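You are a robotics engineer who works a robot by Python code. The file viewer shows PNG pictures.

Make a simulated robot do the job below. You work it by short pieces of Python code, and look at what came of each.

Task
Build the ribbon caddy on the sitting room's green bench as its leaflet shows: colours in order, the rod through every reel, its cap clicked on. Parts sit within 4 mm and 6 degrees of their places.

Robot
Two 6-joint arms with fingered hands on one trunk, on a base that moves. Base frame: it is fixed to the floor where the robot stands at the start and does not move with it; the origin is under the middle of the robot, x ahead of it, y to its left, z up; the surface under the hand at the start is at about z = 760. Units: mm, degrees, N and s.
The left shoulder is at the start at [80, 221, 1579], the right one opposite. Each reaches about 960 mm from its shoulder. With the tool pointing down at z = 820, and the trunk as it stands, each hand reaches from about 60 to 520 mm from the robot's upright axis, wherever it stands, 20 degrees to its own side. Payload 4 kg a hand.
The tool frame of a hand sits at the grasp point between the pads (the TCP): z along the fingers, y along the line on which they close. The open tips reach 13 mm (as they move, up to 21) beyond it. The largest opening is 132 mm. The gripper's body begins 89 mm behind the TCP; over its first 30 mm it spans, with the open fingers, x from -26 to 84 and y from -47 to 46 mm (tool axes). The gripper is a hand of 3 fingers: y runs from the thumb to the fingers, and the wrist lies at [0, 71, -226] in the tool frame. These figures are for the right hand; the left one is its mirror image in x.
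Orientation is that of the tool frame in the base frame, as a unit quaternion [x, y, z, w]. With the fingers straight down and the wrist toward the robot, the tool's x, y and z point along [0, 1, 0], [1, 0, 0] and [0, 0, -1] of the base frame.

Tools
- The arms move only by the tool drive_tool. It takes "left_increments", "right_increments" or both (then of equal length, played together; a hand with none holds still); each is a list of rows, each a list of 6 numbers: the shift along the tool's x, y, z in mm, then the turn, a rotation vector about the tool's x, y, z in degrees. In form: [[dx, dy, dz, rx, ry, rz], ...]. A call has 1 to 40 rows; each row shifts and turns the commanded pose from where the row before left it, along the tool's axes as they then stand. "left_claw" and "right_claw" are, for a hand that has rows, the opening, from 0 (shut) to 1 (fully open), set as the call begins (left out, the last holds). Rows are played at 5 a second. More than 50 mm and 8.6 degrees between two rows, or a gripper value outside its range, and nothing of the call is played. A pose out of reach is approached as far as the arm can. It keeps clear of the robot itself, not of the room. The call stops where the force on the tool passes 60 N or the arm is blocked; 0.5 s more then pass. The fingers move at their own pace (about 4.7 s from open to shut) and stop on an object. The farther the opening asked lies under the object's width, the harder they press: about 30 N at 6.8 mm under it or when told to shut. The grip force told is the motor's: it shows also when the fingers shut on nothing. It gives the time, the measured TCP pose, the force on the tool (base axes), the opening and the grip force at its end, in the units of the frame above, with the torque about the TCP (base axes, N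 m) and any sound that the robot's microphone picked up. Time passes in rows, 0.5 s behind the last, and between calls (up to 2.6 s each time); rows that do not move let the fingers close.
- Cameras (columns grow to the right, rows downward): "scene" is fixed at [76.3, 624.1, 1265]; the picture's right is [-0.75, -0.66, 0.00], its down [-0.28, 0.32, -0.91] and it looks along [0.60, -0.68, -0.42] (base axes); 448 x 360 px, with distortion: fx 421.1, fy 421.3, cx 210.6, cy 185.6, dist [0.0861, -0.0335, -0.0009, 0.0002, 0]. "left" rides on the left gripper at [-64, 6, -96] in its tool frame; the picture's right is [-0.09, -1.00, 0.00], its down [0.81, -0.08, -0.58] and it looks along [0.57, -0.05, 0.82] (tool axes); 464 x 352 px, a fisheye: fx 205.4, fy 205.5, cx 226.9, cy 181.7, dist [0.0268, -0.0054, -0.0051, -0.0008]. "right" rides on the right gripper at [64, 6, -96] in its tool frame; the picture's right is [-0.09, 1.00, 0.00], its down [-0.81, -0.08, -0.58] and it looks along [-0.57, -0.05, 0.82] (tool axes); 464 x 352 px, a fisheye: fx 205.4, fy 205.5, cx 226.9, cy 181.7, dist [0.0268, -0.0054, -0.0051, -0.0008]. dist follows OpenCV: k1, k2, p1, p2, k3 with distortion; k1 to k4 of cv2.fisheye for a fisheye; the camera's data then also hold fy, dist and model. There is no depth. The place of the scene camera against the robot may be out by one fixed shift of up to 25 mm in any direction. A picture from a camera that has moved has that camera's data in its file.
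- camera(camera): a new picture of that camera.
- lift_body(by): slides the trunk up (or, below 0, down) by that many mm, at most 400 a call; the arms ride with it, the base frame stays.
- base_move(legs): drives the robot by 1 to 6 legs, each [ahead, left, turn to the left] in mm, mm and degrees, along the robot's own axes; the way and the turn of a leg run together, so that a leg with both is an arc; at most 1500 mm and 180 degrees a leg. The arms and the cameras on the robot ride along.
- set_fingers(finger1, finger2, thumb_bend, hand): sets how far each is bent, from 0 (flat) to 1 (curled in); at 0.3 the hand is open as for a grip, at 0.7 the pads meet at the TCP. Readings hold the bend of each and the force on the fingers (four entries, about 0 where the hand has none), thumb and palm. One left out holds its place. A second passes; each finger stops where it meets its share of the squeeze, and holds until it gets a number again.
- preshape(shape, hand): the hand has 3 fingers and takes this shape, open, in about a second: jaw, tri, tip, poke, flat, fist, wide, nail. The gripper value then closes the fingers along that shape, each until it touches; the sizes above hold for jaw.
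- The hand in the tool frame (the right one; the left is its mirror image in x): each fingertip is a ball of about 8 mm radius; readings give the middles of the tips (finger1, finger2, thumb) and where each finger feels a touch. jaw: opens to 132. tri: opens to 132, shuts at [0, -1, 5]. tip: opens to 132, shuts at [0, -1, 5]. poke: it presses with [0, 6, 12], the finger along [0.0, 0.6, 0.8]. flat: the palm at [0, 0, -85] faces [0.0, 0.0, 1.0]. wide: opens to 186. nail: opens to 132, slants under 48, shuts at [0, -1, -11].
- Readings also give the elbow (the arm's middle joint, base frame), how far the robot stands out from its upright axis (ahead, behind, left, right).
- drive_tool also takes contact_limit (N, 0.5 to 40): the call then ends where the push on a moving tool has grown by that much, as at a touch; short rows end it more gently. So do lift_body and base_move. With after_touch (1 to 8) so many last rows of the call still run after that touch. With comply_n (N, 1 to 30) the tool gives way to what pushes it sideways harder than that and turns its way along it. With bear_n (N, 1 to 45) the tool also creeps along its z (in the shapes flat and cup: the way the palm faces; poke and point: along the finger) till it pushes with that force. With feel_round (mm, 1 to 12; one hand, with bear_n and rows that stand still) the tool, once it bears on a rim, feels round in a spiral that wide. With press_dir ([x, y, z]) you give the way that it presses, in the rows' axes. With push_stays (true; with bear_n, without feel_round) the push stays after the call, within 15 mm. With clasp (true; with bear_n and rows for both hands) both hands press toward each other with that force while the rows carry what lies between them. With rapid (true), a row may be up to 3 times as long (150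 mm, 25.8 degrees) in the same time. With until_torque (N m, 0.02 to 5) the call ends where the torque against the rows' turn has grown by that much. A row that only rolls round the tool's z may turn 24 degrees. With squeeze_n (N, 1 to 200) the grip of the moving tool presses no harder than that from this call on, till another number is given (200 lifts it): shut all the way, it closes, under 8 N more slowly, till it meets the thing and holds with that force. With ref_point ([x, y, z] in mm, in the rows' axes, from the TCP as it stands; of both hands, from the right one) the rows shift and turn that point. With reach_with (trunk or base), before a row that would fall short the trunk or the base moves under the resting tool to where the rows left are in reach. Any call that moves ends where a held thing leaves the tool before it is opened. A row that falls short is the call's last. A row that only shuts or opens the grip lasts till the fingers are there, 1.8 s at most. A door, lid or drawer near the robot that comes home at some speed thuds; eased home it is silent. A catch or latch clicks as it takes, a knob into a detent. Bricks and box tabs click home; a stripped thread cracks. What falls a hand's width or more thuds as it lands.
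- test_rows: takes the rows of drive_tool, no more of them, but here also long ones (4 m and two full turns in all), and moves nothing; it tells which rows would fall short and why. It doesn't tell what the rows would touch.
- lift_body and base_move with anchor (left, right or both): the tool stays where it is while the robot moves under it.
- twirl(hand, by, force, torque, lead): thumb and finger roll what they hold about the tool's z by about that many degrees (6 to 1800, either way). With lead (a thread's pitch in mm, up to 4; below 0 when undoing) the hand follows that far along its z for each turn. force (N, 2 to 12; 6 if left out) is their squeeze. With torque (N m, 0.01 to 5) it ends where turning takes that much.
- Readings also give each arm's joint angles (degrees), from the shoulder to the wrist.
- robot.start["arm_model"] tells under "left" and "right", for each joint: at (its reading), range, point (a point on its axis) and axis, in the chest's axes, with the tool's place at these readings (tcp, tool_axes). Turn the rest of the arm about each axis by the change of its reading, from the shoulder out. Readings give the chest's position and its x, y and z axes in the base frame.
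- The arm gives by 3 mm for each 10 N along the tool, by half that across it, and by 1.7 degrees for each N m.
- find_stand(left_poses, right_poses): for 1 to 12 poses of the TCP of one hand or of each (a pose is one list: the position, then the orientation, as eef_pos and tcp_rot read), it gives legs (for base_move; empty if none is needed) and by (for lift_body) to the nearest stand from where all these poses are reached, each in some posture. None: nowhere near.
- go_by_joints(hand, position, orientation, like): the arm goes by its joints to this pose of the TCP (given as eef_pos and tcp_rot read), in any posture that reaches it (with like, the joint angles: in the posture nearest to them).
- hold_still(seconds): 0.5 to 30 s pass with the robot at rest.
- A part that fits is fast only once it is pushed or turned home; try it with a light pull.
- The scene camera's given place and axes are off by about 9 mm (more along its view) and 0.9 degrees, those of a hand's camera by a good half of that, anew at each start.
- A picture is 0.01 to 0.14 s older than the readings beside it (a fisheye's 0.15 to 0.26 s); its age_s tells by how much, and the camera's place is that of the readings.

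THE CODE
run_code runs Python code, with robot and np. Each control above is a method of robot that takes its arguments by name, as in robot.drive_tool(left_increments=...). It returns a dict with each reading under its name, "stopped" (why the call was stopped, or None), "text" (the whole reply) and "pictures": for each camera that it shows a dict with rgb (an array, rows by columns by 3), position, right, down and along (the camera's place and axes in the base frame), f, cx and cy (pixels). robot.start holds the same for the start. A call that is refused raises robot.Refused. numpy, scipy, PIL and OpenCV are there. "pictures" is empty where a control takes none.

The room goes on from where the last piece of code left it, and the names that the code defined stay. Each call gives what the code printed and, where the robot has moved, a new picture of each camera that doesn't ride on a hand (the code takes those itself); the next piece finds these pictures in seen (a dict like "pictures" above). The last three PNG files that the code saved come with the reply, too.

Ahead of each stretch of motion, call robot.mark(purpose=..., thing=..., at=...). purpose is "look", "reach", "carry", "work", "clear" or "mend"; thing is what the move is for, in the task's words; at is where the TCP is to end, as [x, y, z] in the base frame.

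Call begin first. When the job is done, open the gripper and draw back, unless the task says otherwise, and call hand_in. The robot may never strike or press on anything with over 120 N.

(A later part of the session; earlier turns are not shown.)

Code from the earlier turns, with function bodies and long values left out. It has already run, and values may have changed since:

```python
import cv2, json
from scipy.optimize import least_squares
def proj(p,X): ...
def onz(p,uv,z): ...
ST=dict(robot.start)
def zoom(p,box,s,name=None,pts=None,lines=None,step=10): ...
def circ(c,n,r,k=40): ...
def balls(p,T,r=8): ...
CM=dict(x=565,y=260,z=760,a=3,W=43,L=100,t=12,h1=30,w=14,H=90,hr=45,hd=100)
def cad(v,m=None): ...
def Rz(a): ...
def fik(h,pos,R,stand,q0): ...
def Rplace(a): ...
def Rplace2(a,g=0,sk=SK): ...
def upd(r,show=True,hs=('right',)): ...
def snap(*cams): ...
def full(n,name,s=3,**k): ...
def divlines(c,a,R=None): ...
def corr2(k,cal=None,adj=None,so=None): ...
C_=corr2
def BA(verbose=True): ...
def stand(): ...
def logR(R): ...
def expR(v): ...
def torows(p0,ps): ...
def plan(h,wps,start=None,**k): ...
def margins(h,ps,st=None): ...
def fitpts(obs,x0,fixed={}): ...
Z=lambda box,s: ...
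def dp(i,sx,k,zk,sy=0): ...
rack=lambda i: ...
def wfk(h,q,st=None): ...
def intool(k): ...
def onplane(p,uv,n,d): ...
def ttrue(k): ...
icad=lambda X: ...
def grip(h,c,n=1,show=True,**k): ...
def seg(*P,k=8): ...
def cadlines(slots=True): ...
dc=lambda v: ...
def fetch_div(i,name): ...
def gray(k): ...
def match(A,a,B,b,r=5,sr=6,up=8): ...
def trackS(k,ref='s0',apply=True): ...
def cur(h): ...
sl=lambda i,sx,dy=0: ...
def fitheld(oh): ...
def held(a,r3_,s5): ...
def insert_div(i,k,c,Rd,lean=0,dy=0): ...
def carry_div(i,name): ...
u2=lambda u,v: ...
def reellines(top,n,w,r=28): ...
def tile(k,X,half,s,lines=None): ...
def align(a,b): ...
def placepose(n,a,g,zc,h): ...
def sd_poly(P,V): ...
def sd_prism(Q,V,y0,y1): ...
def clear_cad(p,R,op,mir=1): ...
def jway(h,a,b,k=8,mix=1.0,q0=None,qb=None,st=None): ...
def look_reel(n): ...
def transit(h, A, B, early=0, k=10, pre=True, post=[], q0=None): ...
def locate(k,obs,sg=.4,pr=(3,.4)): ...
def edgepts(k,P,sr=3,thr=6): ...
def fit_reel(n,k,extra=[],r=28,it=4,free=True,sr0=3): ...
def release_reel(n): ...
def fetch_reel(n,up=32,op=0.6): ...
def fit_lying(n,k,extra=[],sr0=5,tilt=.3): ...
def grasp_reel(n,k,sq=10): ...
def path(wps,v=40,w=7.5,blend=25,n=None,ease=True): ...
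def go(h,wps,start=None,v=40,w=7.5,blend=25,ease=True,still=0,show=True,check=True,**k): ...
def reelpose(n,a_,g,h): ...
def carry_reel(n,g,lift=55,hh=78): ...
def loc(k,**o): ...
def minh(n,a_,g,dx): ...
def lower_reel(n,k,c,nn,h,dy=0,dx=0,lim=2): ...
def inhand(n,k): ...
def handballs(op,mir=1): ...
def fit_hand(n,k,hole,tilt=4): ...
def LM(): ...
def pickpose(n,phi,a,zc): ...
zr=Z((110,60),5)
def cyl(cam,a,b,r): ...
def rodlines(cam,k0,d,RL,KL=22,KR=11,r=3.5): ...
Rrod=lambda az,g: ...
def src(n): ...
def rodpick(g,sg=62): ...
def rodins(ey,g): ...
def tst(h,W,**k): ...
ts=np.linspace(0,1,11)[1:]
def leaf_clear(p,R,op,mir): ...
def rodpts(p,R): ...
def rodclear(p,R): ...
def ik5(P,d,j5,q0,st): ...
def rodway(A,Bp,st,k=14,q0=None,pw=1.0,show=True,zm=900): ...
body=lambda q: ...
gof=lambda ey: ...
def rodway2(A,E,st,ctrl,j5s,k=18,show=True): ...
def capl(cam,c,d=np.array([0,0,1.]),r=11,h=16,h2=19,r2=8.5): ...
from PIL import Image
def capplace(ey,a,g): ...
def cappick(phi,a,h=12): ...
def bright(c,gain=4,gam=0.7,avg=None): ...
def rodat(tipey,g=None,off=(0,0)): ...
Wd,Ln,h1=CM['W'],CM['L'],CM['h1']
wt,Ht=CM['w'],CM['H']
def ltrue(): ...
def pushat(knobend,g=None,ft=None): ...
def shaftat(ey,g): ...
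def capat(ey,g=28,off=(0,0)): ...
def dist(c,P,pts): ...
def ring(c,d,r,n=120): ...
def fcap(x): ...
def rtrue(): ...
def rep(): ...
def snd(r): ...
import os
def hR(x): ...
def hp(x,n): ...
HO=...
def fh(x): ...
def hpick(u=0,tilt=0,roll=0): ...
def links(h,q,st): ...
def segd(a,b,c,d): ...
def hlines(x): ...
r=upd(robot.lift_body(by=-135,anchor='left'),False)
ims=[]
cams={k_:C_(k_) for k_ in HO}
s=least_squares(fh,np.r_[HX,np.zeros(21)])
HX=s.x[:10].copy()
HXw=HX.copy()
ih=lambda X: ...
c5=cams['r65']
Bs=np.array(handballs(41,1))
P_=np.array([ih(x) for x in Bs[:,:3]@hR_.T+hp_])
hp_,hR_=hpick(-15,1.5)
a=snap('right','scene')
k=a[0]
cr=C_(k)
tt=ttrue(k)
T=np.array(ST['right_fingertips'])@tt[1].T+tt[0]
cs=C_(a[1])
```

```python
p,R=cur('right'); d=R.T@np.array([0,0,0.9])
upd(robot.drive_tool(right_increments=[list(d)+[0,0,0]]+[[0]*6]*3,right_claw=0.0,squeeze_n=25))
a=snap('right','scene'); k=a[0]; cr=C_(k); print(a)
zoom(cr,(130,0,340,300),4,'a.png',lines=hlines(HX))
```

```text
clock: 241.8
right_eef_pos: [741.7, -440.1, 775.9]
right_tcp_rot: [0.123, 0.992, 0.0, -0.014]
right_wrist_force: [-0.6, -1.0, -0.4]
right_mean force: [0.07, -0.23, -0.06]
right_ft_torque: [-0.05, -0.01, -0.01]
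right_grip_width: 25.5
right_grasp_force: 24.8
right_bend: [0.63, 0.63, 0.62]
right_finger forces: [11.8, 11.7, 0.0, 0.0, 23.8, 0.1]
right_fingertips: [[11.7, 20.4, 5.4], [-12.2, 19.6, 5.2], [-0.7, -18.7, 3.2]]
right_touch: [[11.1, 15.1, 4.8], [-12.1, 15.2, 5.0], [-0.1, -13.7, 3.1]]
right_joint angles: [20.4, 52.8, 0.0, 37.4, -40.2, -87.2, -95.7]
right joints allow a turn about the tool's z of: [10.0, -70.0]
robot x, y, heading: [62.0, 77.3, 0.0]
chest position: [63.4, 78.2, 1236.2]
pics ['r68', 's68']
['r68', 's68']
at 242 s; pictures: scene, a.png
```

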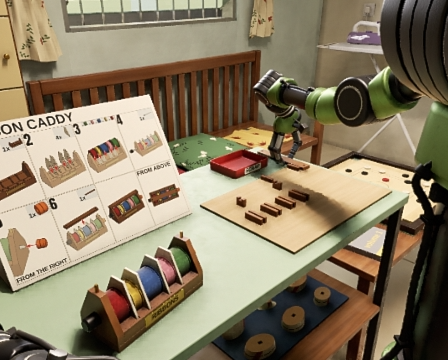

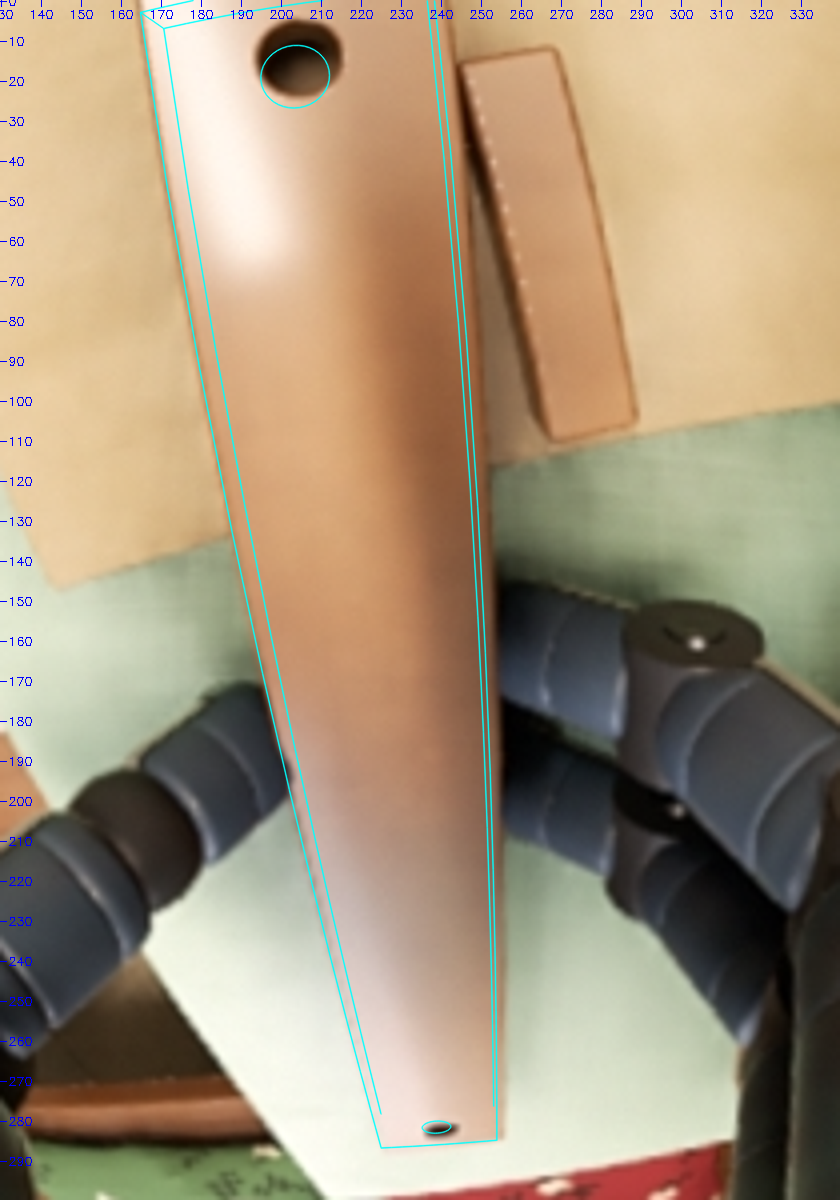

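```python
ct=intool(k)
def edge_x(c,v,u0,rad=5):
    im=cv2.GaussianBlur(c['rgb'].astype(np.float32),(0,0),.7); us=np.arange(u0-rad,u0+rad,.1,dtype=np.float32)
    row=cv2.remap(im,us[None],np.full((1,len(us)),v,np.float32),cv2.INTER_CUBIC)[0]; g=np.linalg.norm(row[10:]-row[:-10],axis=1); i=g.argmax(); return float(us[i+5]),float(g[i])
Rb0=np.array([[-1,0,0],[0,1,0],[0,0,-1.]])   # bar axes in tool
def barT(y): return y[:3],cv2.Rodrigues(np.radians(y[3:6]))[0]@Rb0
def bpt(y,v): t,Rb=barT(y); return t+np.asarray(v,float)@Rb.T
WH,TH,HH,LH=13.9,9.3,93.5,103.4
def blines(y,tt=None):
    f=(lambda X:X) if tt is None else (lambda X:X@tt[1].T+tt[0]); n=barT(y)[1][:,2]; n=n if tt is None else tt[1]@n
    c=[[-LH,WH],[LH,WH],[LH,-WH],[-LH,-WH],[-LH,WH]]
    o=[f(np.vstack([np.linspace(bpt(y,c[i]+[z]),bpt(y,c[i+1]+[z]),25) for i in range(4)])) for z in (0,-TH)]
    return o+[circ(f(bpt(y,[u,0,z])),n,4.2) for u in (-HH,HH) for z in (0,-TH)]
Y=np.array([-15,0.7,-0.8,3.7,-1.5,0.])
def fitbar(ct,Y,hn,hf,rows_=(40,70,100,130,230,250,270),extra=None,roll=(3.7,.7)):
    E_=[]
    for sgn in (1,-1):
        U=np.array([np.ravel(proj(ct,bpt(Y,[u,sgn*WH,0]))) for u in np.linspace(-100,100,200)])
        for v in rows_:
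            u,g=edge_x(ct,v,np.interp(v,U[:,1],U[:,0])); 
            if g>8: E_.append((sgn,u,v))
    def f(y):
        r=[np.ravel(proj(ct,bpt(y,[-HH,0,0])))-hn,np.ravel(proj(ct,bpt(y,[HH,0,0])))-hf]; r=list(np.concatenate(r)/.3)
        Us={sg:np.array([np.ravel(proj(ct,bpt(y,[u,sg*y[6],0]))) for u in np.linspace(-100,100,30)]) for sg in (1,-1)}
        r+=[(np.interp(v,Us[sg][:,1],Us[sg][:,0])-u)/.6 for sg,u,v in E_]
        r+=[(y[3]-roll[0])/roll[1],(y[6]-13.9)/.2]
        if extra: r+=list(extra(y))
        return np.array(r)
    s=least_squares(f,np.r_[Y[:6],WH],loss='soft_l1'); print(s.x.round(2),s.fun.round(1)); return s.x
Y=fitbar(ct,Y,(204.6,14.2),(239.8,282)); Y=fitbar(ct,Y,(204.6,14.2),(239.8,282))
zoom(ct,(130,0,340,300),4,'a.png',lines=blines(Y))
def barat(h,off=(0,0),yaw=0):   # h: height of the bar's underside in the caddy frame
    t,Rb=barT(Y); Rw=Rz(CM['a']+90+yaw); R=Rw@Rb.T; return cad([off[0],off[1],h+TH])-R@t,R
p,R=cur('right'); A=(p+[-3,0,55],R); E=barat(108); B=(E[0]+[4,-30,22],E[1])
qb,m=fik('right',*B,stand(),[-49,31,0,89,-27,-89,-142]); print(qb,m)
W=[A]
for (pp,R_),t in zip(jway('right',A,B,k=10,qb=qb),ts):
    pp=np.array(pp); pp[2]=A[0][2]+(B[0][2]-A[0][2])*(1-(1-t)**2.5); W.append((pp,R_))
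W+=[E]; rows,ps=plan('right',W,w=8.3,v=42,blend=20); print(len(rows),tst('right',W,w=8.3,v=42,blend=20))
q=np.array(ST['right_joint angles'])
for pp,R_ in ps[::2]:
    q,m=fik('right',pp,R_,stand(),q); Pp,_,_=links('right',q,stand())
    print(pp.round(),(pp+R_@bpt(Y,[LH,0,-TH])).round(),(pp+R_@bpt(Y,[-LH,0,-TH])).round(),q.round(),Pp[3].round())
```

```text
[-13.22   1.02  -0.45   3.65   0.46  -0.23  14.17] [ 0.1 -0.1  0.5  0.1 -1.1  1.3  1.4 -1.4 -1.  -0.3 -0.7 -0.7 -1.3  2.2  2.  -2.6  0.4  0.5 -0.1  1.4]
[-13.24   1.02  -0.48   3.65   0.48  -0.23  14.16] [ 0.1 -0.1  0.6  0.1 -1.1  1.2  1.4 -1.4 -1.  -0.2 -0.8 -0.6 -1.3  2.1  2.  -2.7  0.4  0.5 -0.1  1.3]
[ -43.5    32.07    0.     97.5   -22.    -99.24 -149.84] 15.761721658814537
23 ('every row is in reach', ([23, 22, 18, 15, 13, 11, 9, 8, 7, 6, 6, 6, 6, 6, 7, 9, 10, 13, 15, 18, 19, 19, 19], array([ -46.,   33.,    0.,   92.,  -23.,  -96., -146.])))
[ 741. -441.  791.] [ 854. -468.  778.] [ 653. -418.  786.] [ 20.  54.   0.  38. -40. -88. -96.] [ 546. -292. 1011.]
[ 731. -410.  838.] [ 846. -429.  825.] [ 642. -395.  833.] [  18.   48.    0.   57.  -40.  -97. -107.] [ 536. -273. 1005.]
[ 712. -334.  855.] [ 828. -328.  842.] [ 621. -337.  850.] [  13.   39.    0.   76.  -38. -102. -118.] [ 511. -226.  984.]
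[ 692. -257.  869.] [ 804. -226.  856.] [ 604. -279.  863.] [   6.   34.    0.   89.  -36. -106. -126.] [ 489. -180.  973.]
[ 672. -179.  880.] [ 775. -125.  868.] [ 591. -220.  874.] [  -1.   30.    0.   97.  -34. -108. -133.] [ 469. -135.  968.]
[ 652. -101.  888.] [741. -25. 877.] [ 582. -159.  881.] [ -10.   28.    0.  103.  -32. -109. -137.] [450. -90. 967.]
[632. -23. 894.] [702.  71. 883.] [577. -95. 886.] [ -18.   27.    0.  106.  -30. -109. -141.] [433. -46. 967.]
[612.  55. 897.] [659. 162. 888.] [575. -27. 889.] [ -27.   27.    0.  106.  -27. -108. -143.] [416.  -2. 969.]
[592. 133. 899.] [613. 248. 890.] [575.  45. 890.] [ -35.   29.    0.  103.  -25. -105. -146.] [401.  42. 973.]
[573. 211. 899.] [567. 328. 890.] [576. 121. 890.] [ -43.   32.    0.   98.  -22. -100. -149.] [386.  86. 979.]
[567. 246. 881.] [557. 362. 872.] [573. 156. 872.] [ -46.   33.    0.   93.  -23.  -96. -147.] [379. 105. 975.]
[566. 251. 877.] [557. 367. 869.] [572. 161. 869.] [ -46.   33.    0.   92.  -23.  -96. -146.] [378. 107. 974.]
at 242 s; pictures: scene, a.png
```

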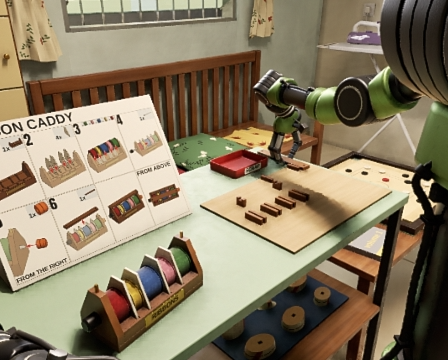

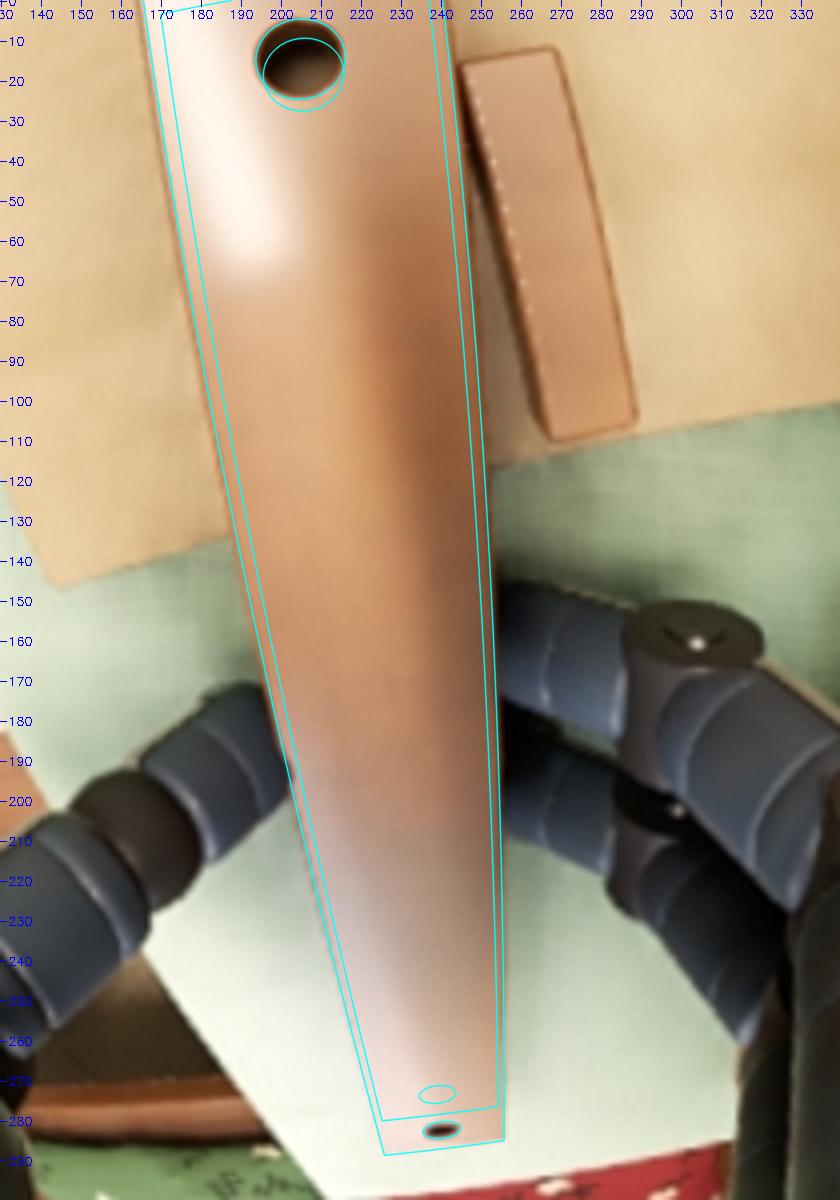

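```python
print(clear_cad(*barat(87.5),25))
robot.mark(purpose='carry',thing='handle',at=barat(87.5)[0].tolist())
go('right',W,w=8.3,v=42,blend=20)
a=snap('right','scene','left'); k=a[0]; cr=C_(k); print(a); trackS(a[1]); tt=ttrue(k); ct=intool(k)
zoom(cr,(100,0,340,310),4,'a.png',lines=blines(Y,tt)+cadlines()); zoom(bright(cr,1.2,.8),(100,0,340,310),4,'b.png')
zoom(C_(a[1]),(70,205,210,325),8,'c.png',lines=blines(Y,tt))
```

```text
(-0.4, 'd3', [0.0, -20.0, 5.0])
clock: 247.7
right_eef_pos: [565.6, 250.1, 874.3]
right_tcp_rot: [0.733, -0.68, -0.022, 0.022]
right_wrist_force: [-0.2, 0.3, -0.3]
right_ft_torque: [-0.05, 0.02, -0.02]
right_grip_width: 25.3
right_grasp_force: 25.2
right_bend: [0.63, 0.63, 0.62]
right_finger forces: [11.3, 11.8, 0.0, 0.0, 23.2, 0.0]
right_fingertips: [[11.7, 20.4, 5.4], [-12.2, 19.6, 5.2], [-0.7, -18.7, 3.2]]
right_touch: [[12.1, 13.7, 5.3], [-12.1, 14.3, 3.6], [0.2, -14.2, 3.4]]
right_joint angles: [-46.3, 32.1, 0.0, 93.2, -23.4, -95.9, -146.5]
right joints allow a turn about the tool's z of: [40.0, -30.0]
robot x, y, heading: [62.0, 77.3, 0.0]
chest position: [62.8, 80.7, 1235.9]
move err [-0.78 -0.73 -3.62] cum [-0.5  -1.19 -5.87] 
pics ['r69', 's69', 'l69']
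['r69', 's69', 'l69']
caddy [564.7  263.41   4.15] 7 0.07
at 248 s; pictures: scene, a.png, b.png, c.png
```

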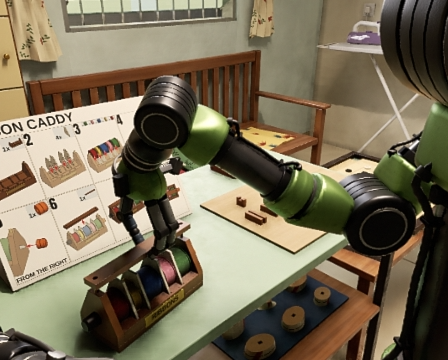

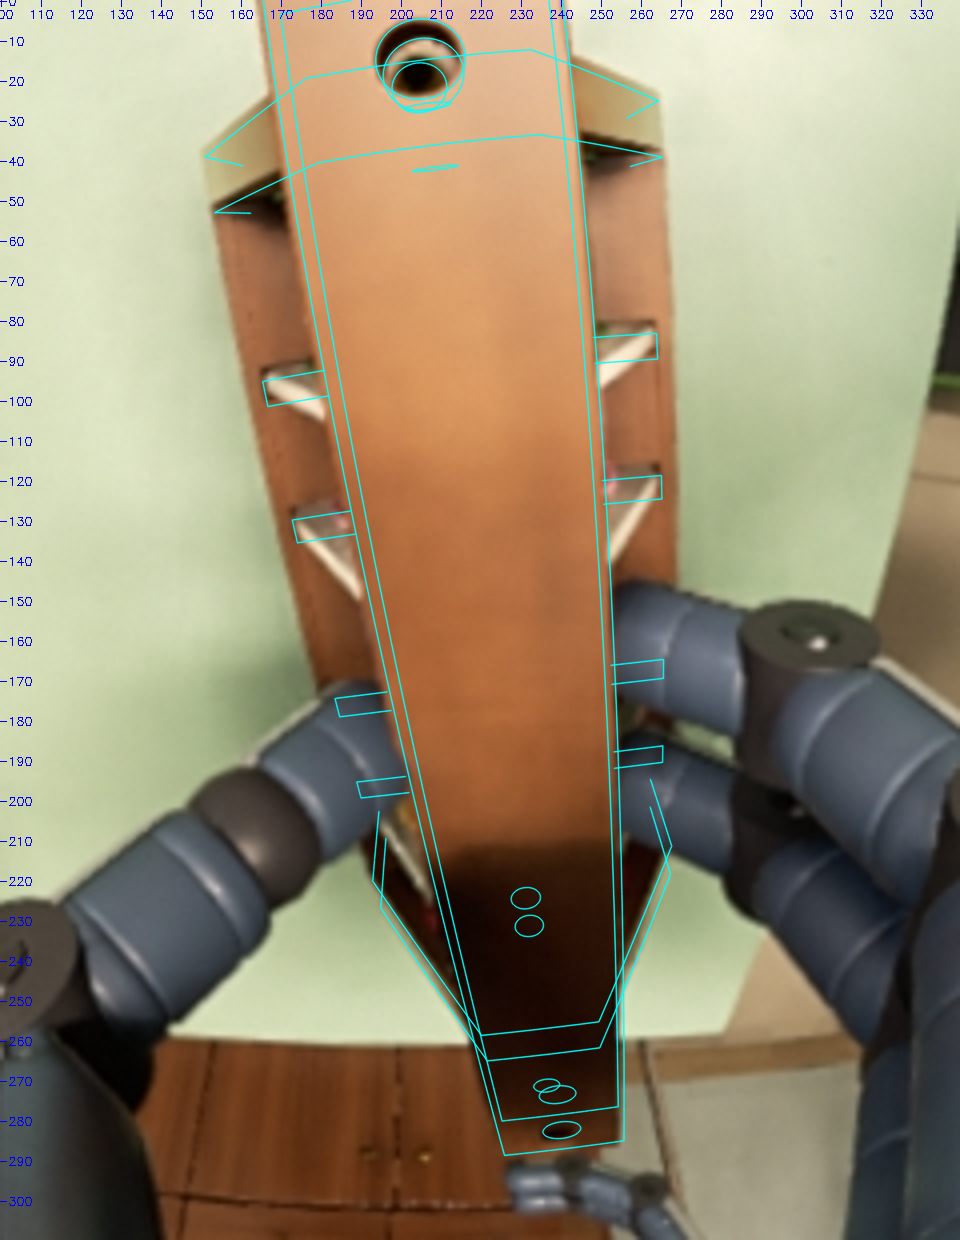

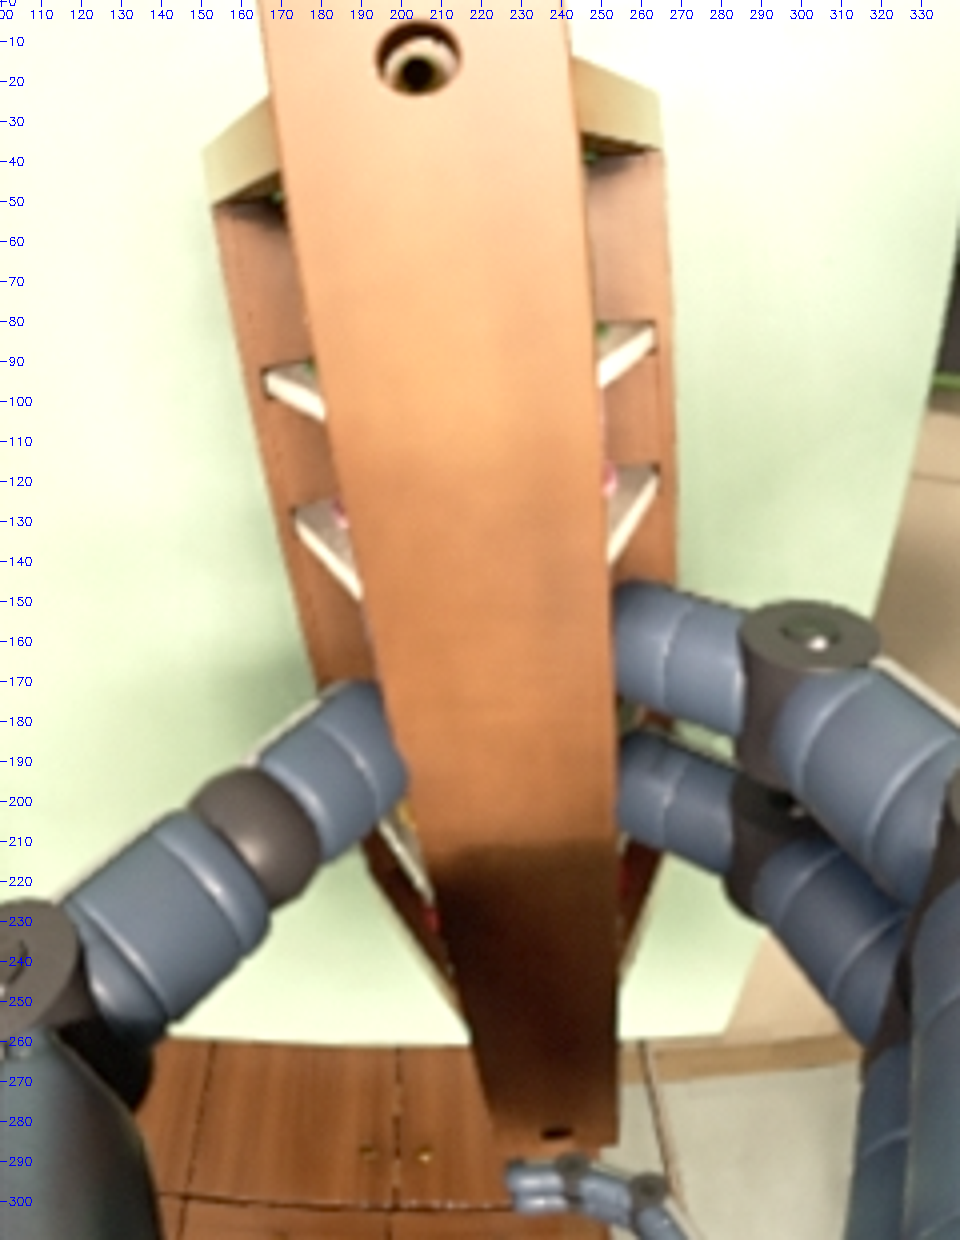

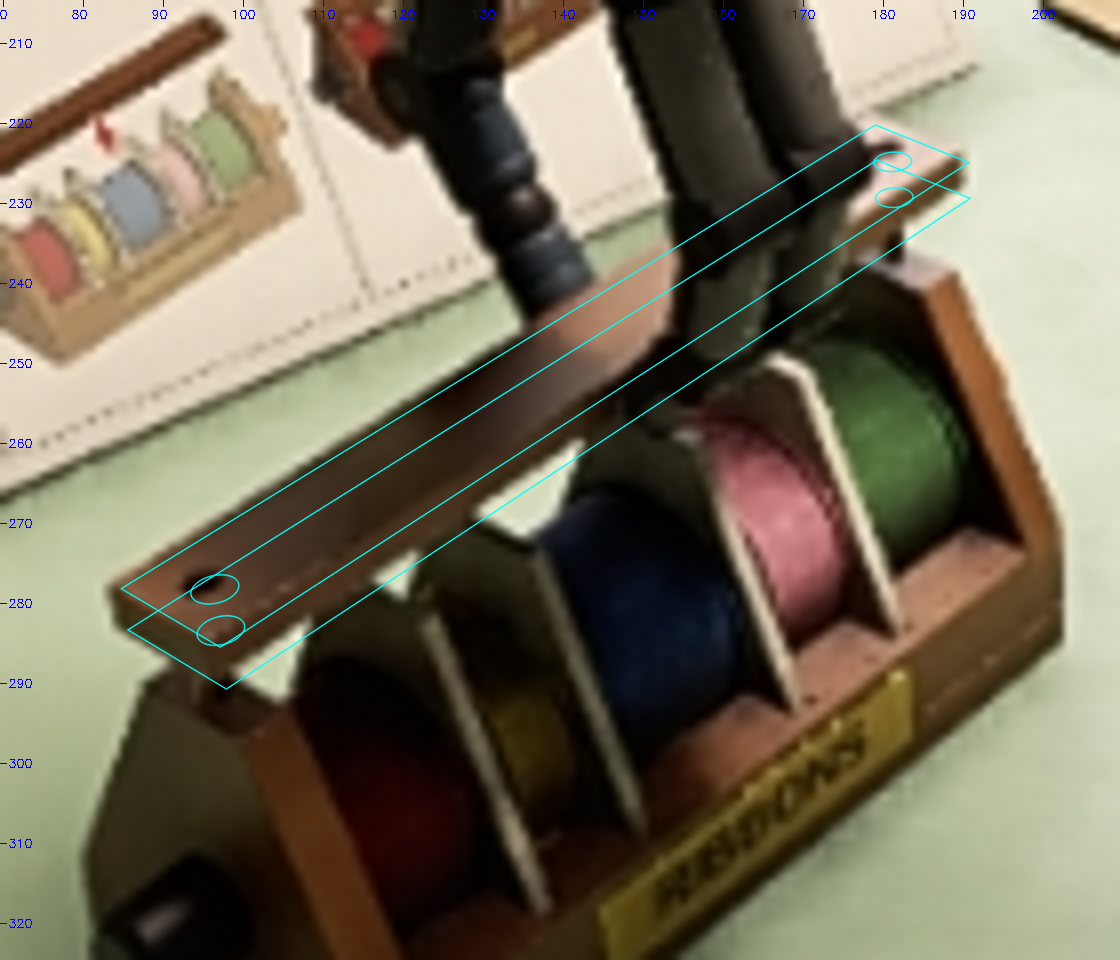

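```python
CM['x'],CM['y'],CM['a']=564.32,263.69,4.24
cb=bright(cr,1.15,.75,'right')
zoom(cb,(145,0,275,60),9,'a.png',step=5)
zoom(bright(cr,1.6,.65,'right'),(185,205,275,300),11,'b.png',step=5)
zoom(cb,(188,0,222,30),30,'c.png',step=2)
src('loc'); print(LM()['n3'] if 'n3' in LM() else None, zr, icad(LM()['n4']),icad(LM()['Rni']),icad(LM()['dR']))
```

```text
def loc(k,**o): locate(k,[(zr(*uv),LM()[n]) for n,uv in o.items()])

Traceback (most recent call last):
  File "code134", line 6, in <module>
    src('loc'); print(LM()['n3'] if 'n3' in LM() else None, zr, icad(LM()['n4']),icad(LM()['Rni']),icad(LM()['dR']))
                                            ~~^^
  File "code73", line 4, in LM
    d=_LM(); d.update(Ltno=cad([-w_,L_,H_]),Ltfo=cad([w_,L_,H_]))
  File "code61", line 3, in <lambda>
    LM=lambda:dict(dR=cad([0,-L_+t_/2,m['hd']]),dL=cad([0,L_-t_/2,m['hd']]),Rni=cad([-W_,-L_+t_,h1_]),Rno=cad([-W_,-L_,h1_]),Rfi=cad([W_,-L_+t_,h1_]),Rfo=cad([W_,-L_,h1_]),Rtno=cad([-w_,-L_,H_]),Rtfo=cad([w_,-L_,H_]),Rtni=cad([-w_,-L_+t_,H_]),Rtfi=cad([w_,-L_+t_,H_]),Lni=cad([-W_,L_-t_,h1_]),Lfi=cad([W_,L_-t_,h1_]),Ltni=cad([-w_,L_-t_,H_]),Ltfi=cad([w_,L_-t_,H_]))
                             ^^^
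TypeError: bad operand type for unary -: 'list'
at 248 s; pictures: a.png, b.png, c.png
```

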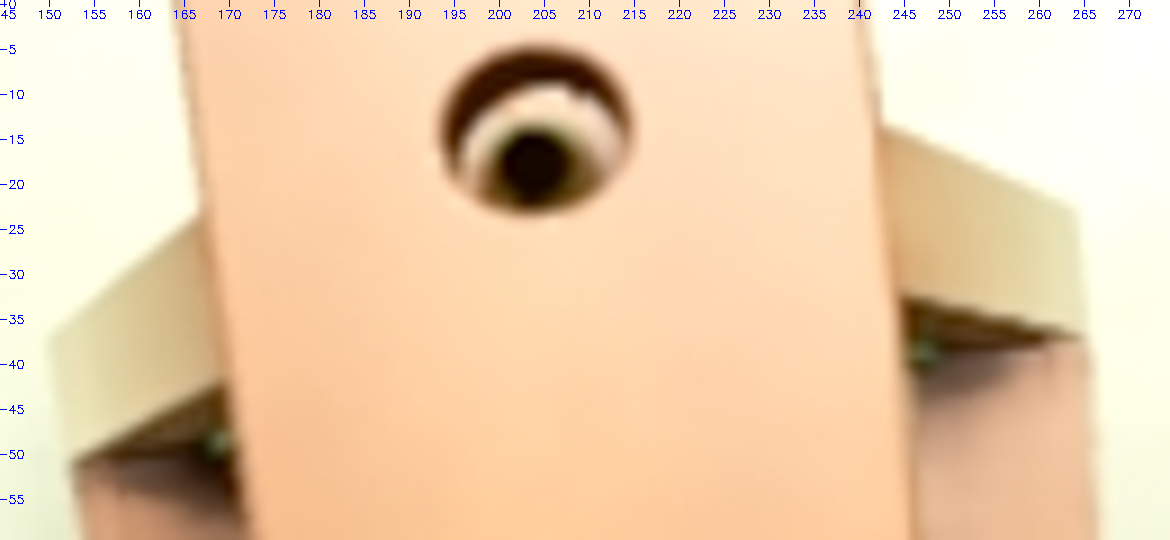

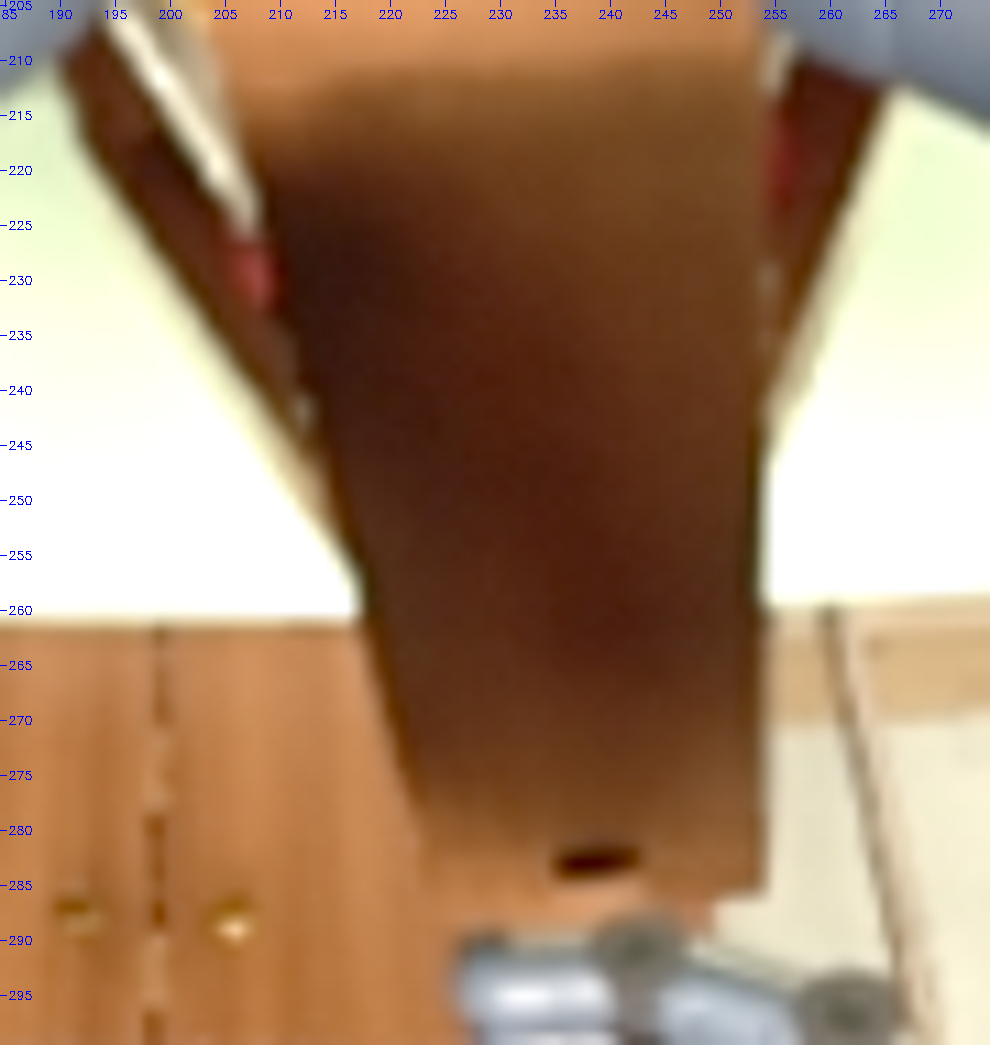

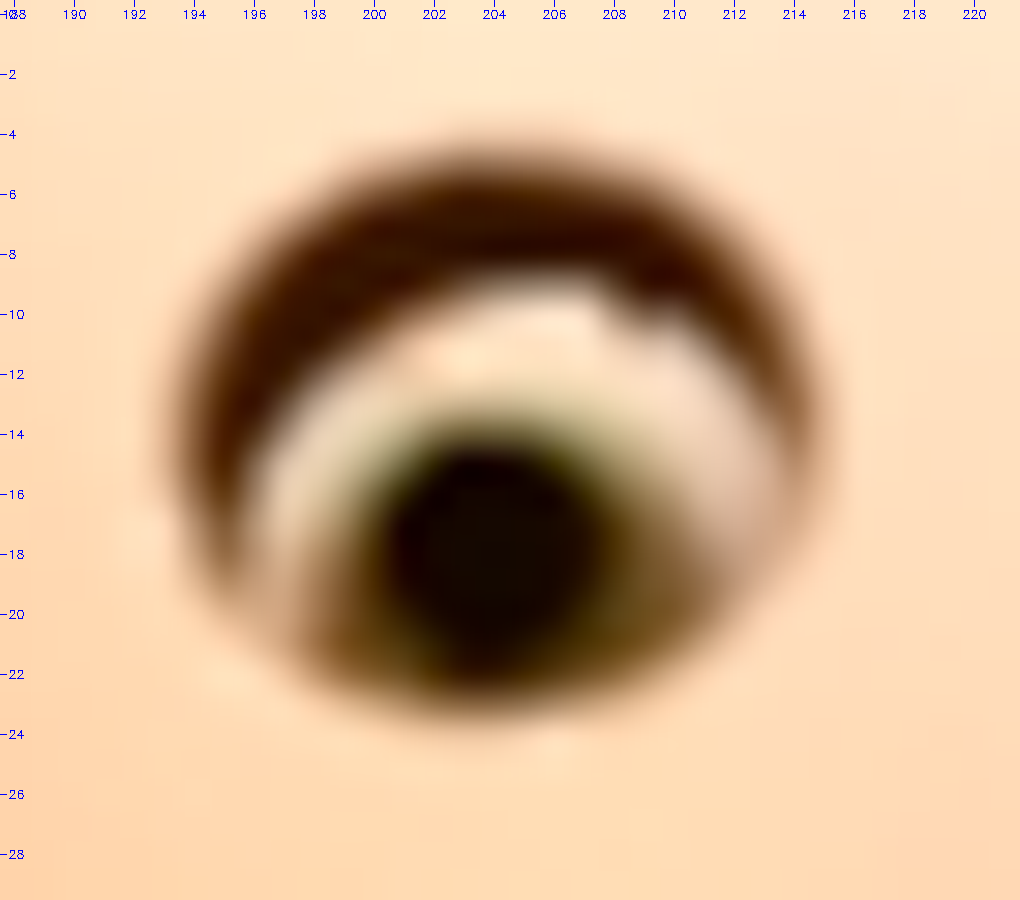

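```python
tw=CM['t']
def lineobs(c,uv,A_,B_):
    P=np.linspace(A_,B_,200); U=np.array([np.ravel(proj(c,X)) for X in P]); return (uv,P[np.linalg.norm(U-uv,axis=1).argmin()])
base=[((203.9,17.7),cad([0,-93.5,CM['hd']]))]*2+[((150,37.7),cad([Wd,-Ln,h1])),((152.5,51),cad([Wd,-Ln+tw,h1])),((264,23),cad([-Wd,-Ln,h1])),((265,37),cad([-Wd,-Ln+tw,h1])),((192.4,218.5),cad([Wd,Ln-tw,h1]))]
for it in range(3):
    c=C_(k); ex=[lineobs(c,u,cad([Wd,Ln-tw,h1]),cad([wt,Ln-tw,Ht])) for u in ((212,244.7),(202,231.5))]+[lineobs(c,u,cad([-Wd,Ln-tw,h1]),cad([-wt,Ln-tw,Ht])) for u in ((264.3,214),(255.3,237))]
    locate(k,base+ex)
tt=ttrue(k); ct=intool(k)
Y=fitbar(ct,Y,(204.1,14.1),(238.7,282.9),rows_=(8,15,250,256,272,280))
def barrep(tt): 
    for n,u in (('R',-HH),('L',HH)): print(n,'hole underside',icad(tt[0]+tt[1]@bpt(Y,[u,0,-TH])))
    print('normal',Rz(-CM['a'])@tt[1]@barT(Y)[1][:,2])
barrep(tt); cs=C_('s69')
zoom(bright(cs,1.6,.7,'scene'),(75,260,125,305),20,'c.png',lines=blines(Y,tt)+cadlines())
zoom(bright(cs,1.3,.8),(160,210,200,250),20,'b.png',lines=blines(Y,tt)+cadlines())
```

```text
adj [0.16 1.49 1.45 0.09 0.11 0.06] res [ 0.   0.3  0.   0.3  0.2 -0.7  0.1 -0.1 -0.2 -0.2 -0.1 -0.1  0.   0.8 -1.6  0.1 -1.3 -0.3  1.8 -0.   1.5  0. ]
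adj [ 0.21  1.61  1.03 -0.01  0.12  0.04] res [ 0.   0.4  0.   0.4  0.3 -0.8  0.2 -0.3 -0.4 -0.3 -0.3 -0.3  0.   0.3 -1.3  0.1 -0.7  0.   1.4  0.1  1.2 -0.1]
adj [ 0.16  1.8   0.75 -0.03  0.14  0.07] res [ 0.   0.4  0.   0.4  0.4 -0.9  0.2 -0.3 -0.5 -0.4 -0.4 -0.3  0.  -0.  -0.9  0.2 -0.5  0.1  1.2  0.2  0.9  0.1]
[-13.84   0.48  -2.34   3.74   1.36   0.09  13.86] [-0.3  0.   0.2 -0.1 -0.7  1.8  0.2  0.3 -0.2 -0.4  0.1  0.1  3.7 -0.4 -0.4 -0.8  0.1 -0.2]
R hole underside [ -0.47 -92.03 108.15]
L hole underside [ -0.87  94.93 104.  ]
normal [0.   0.02 1.  ]
at 248 s; pictures: c.png, b.png
```

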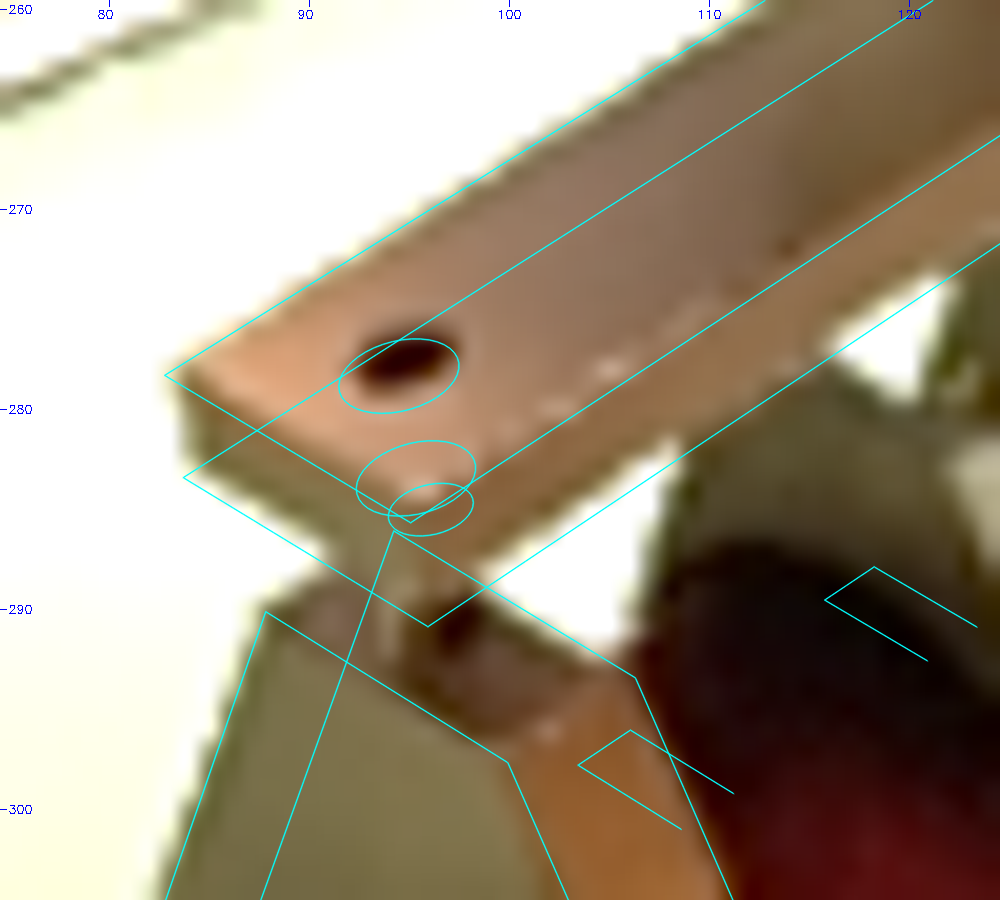

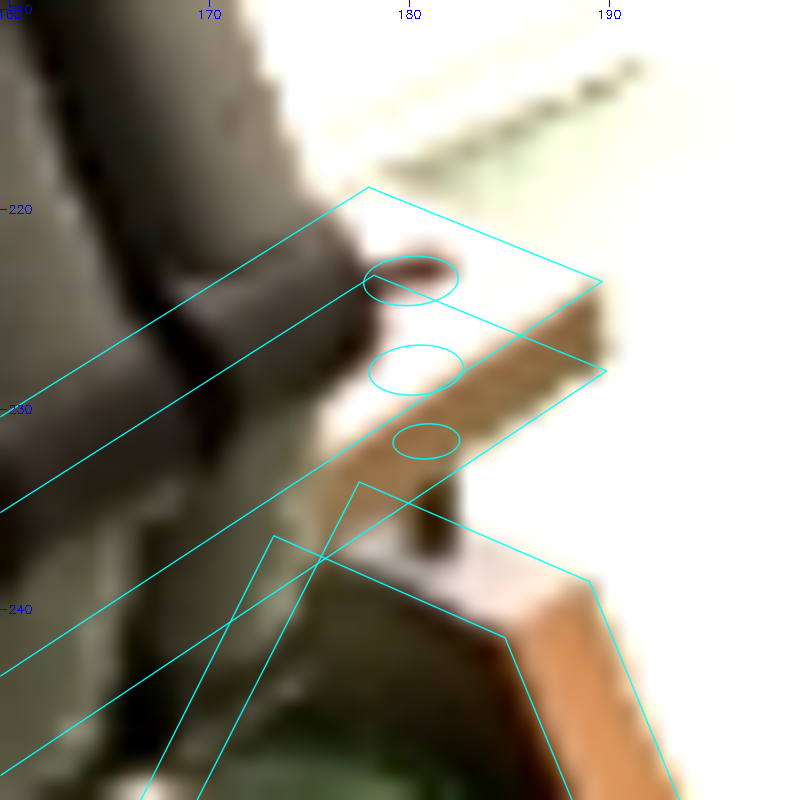

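```python
tt=(tt[0]+[0,0,0.9],tt[1]); c0=cur('right'); OFFR=(c0[1].T@(tt[0]-c0[0]),c0[1].T@tt[1])
r=go('right',[barat(102.5),barat(87)],start=tt,v=2.2,w=0.6,blend=1,contact_limit=3); barrep(rtrue())
a=snap('right','scene'); k=a[0]; cr=C_(k); print(a); ct=intool(k); cs=C_(a[1])
zoom(bright(cr,1.15,.75),(145,0,275,60),8,'a.png',step=5)
zoom(bright(cs,1.3,.8,'scene'),(70,215,210,325),8,'c.png',lines=blines(Y,rtrue()))
```

```text
clock: 250.7
right_eef_pos: [566.3, 249.8, 857.6]
right_tcp_rot: [0.73, -0.683, -0.029, 0.015]
right_wrist_force: [0.1, 0.0, 0.3]
right_ft_torque: [0.01, -0.05, 0.01]
right_grip_width: 25.8
right_grasp_force: 24.9
right_bend: [0.64, 0.64, 0.62]
right_finger forces: [12.2, 12.4, 0.0, 0.0, 24.5, 0.0]
right_fingertips: [[11.8, 19.2, 4.0], [-11.4, 19.3, 4.3], [-0.9, -19.4, 2.7]]
right_touch: [[10.5, 14.2, 4.5], [-12.3, 12.8, 3.6], [-0.6, -13.9, 3.6]]
right_joint angles: [-46.0, 30.5, 0.0, 92.7, -22.9, -93.6, -144.8]
right joints allow a turn about the tool's z of: [50.0, -30.0]
robot x, y, heading: [62.0, 77.3, 0.0]
chest position: [62.8, 80.6, 1235.8]
stopped in row 12 (right hand): the force on the tool changed by as much as was asked; the commanded pose now lies on the row's line, as far along as the tool got
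move err [-0.3   0.91  3.89] cum [0. 0. 0.] STOP
R hole underside [ -0.74 -92.6   91.24]
L hole underside [ 0.47 94.39 90.5 ]
normal [0. 0. 1.]
pics ['r70', 's70']
['r70', 's70']
at 251 s; pictures: scene, a.png, c.png
```

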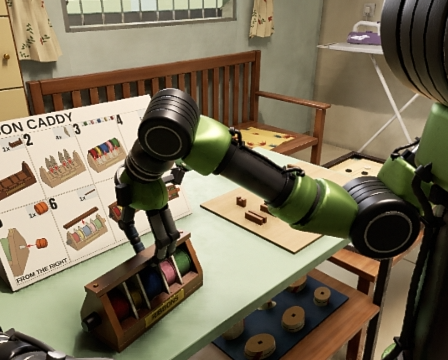

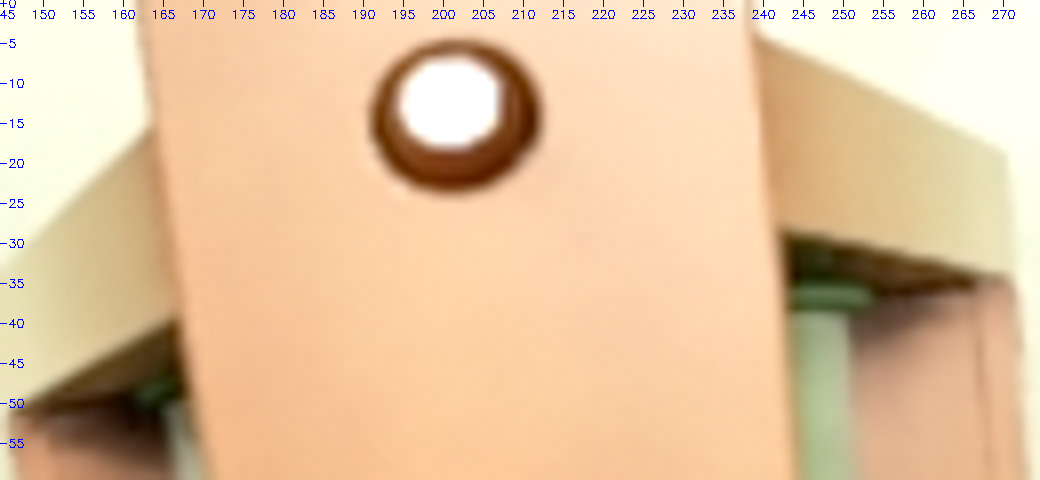

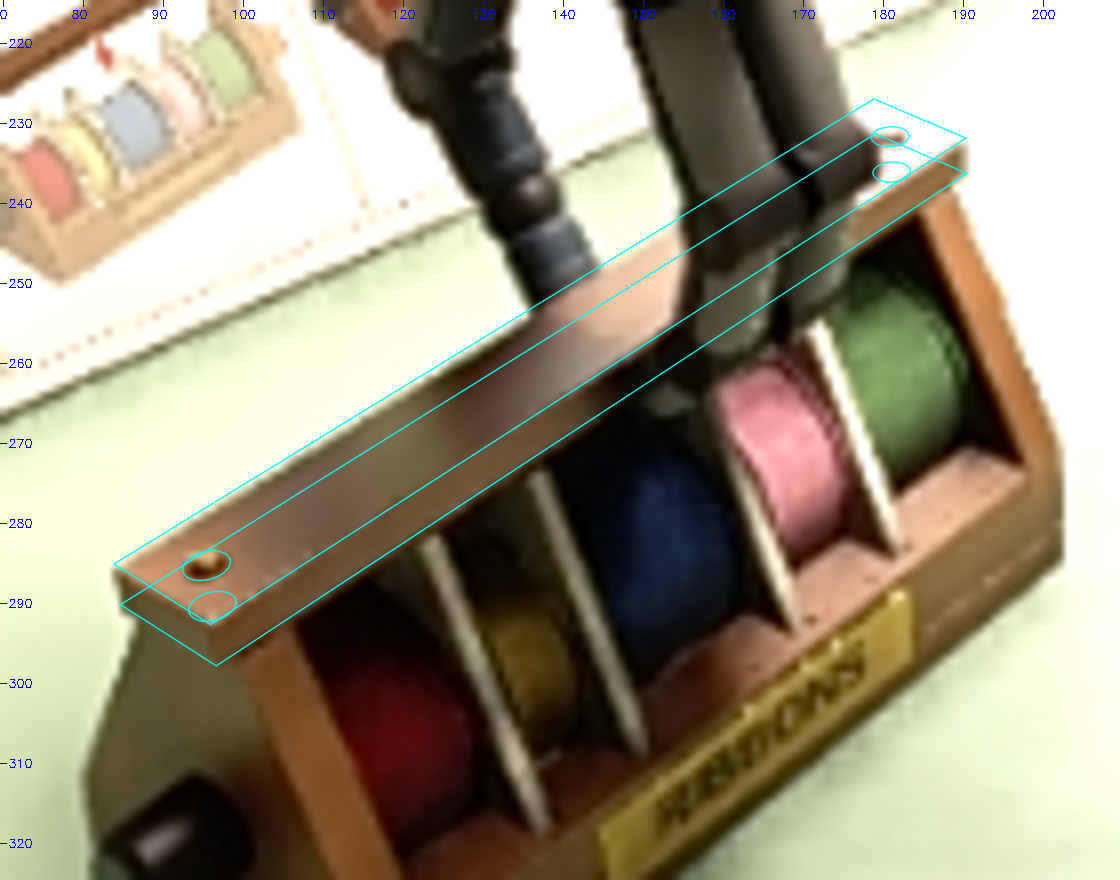

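```python
p,R=cur('right')
robot.mark(purpose='work',thing='handle',at=(p+[0,0,-3.3]).tolist())
r=upd(robot.drive_tool(right_increments=[[0]*6]*7,bear_n=26,press_dir=(R.T@[0,0,-1]).tolist(),squeeze_n=32,right_claw=0.0)); print(snd(r)); barrep(rtrue())
a=snap('right','scene'); k=a[0]; cr=C_(k); print(a); ct=intool(k); cs=C_(a[1])
zoom(bright(cr,1.0,.85),(110,0,330,300),4,'a.png')
zoom(bright(cs,1.15,.8,'scene'),(70,215,210,325),8,'c.png')
```

```text
clock: 252.7
right_eef_pos: [567.7, 249.8, 849.4]
right_tcp_rot: [0.732, -0.681, -0.028, 0.014]
right_wrist_force: [6.8, 0.0, 18.3]
right_mean force: [1.69, -0.1, 16.14]
right_ft_torque: [-0.15, 0.14, 0.15]
right_grip_width: 23.3
right_grasp_force: 30.1
right_bend: [0.61, 0.76, 0.63]
right_finger forces: [24.7, 0.5, 0.1, 0.0, 28.5, 0.0]
right_fingertips: [[12.2, 22.2, 5.7], [-12.2, -1.4, -3.1], [0.2, -14.3, 0.9]]
right_touch: [[7.8, 20.0, 8.9], -, [5.2, -14.2, 6.2]]
right_joint angles: [-45.8, 30.1, 0.0, 91.8, -22.6, -92.0, -144.7]
right joints allow a turn about the tool's z of: [50.0, -30.0]
robot x, y, heading: [62.1, 77.3, 0.0]
chest position: [61.1, 79.9, 1236.3]
[]
R hole underside [  1.66 -92.29  83.  ]
L hole underside [ 1.99 94.71 82.51]
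normal [-0.  0.  1.]
pics ['r71', 's71']
['r71', 's71']
at 253 s; pictures: scene, a.png, c.png
```

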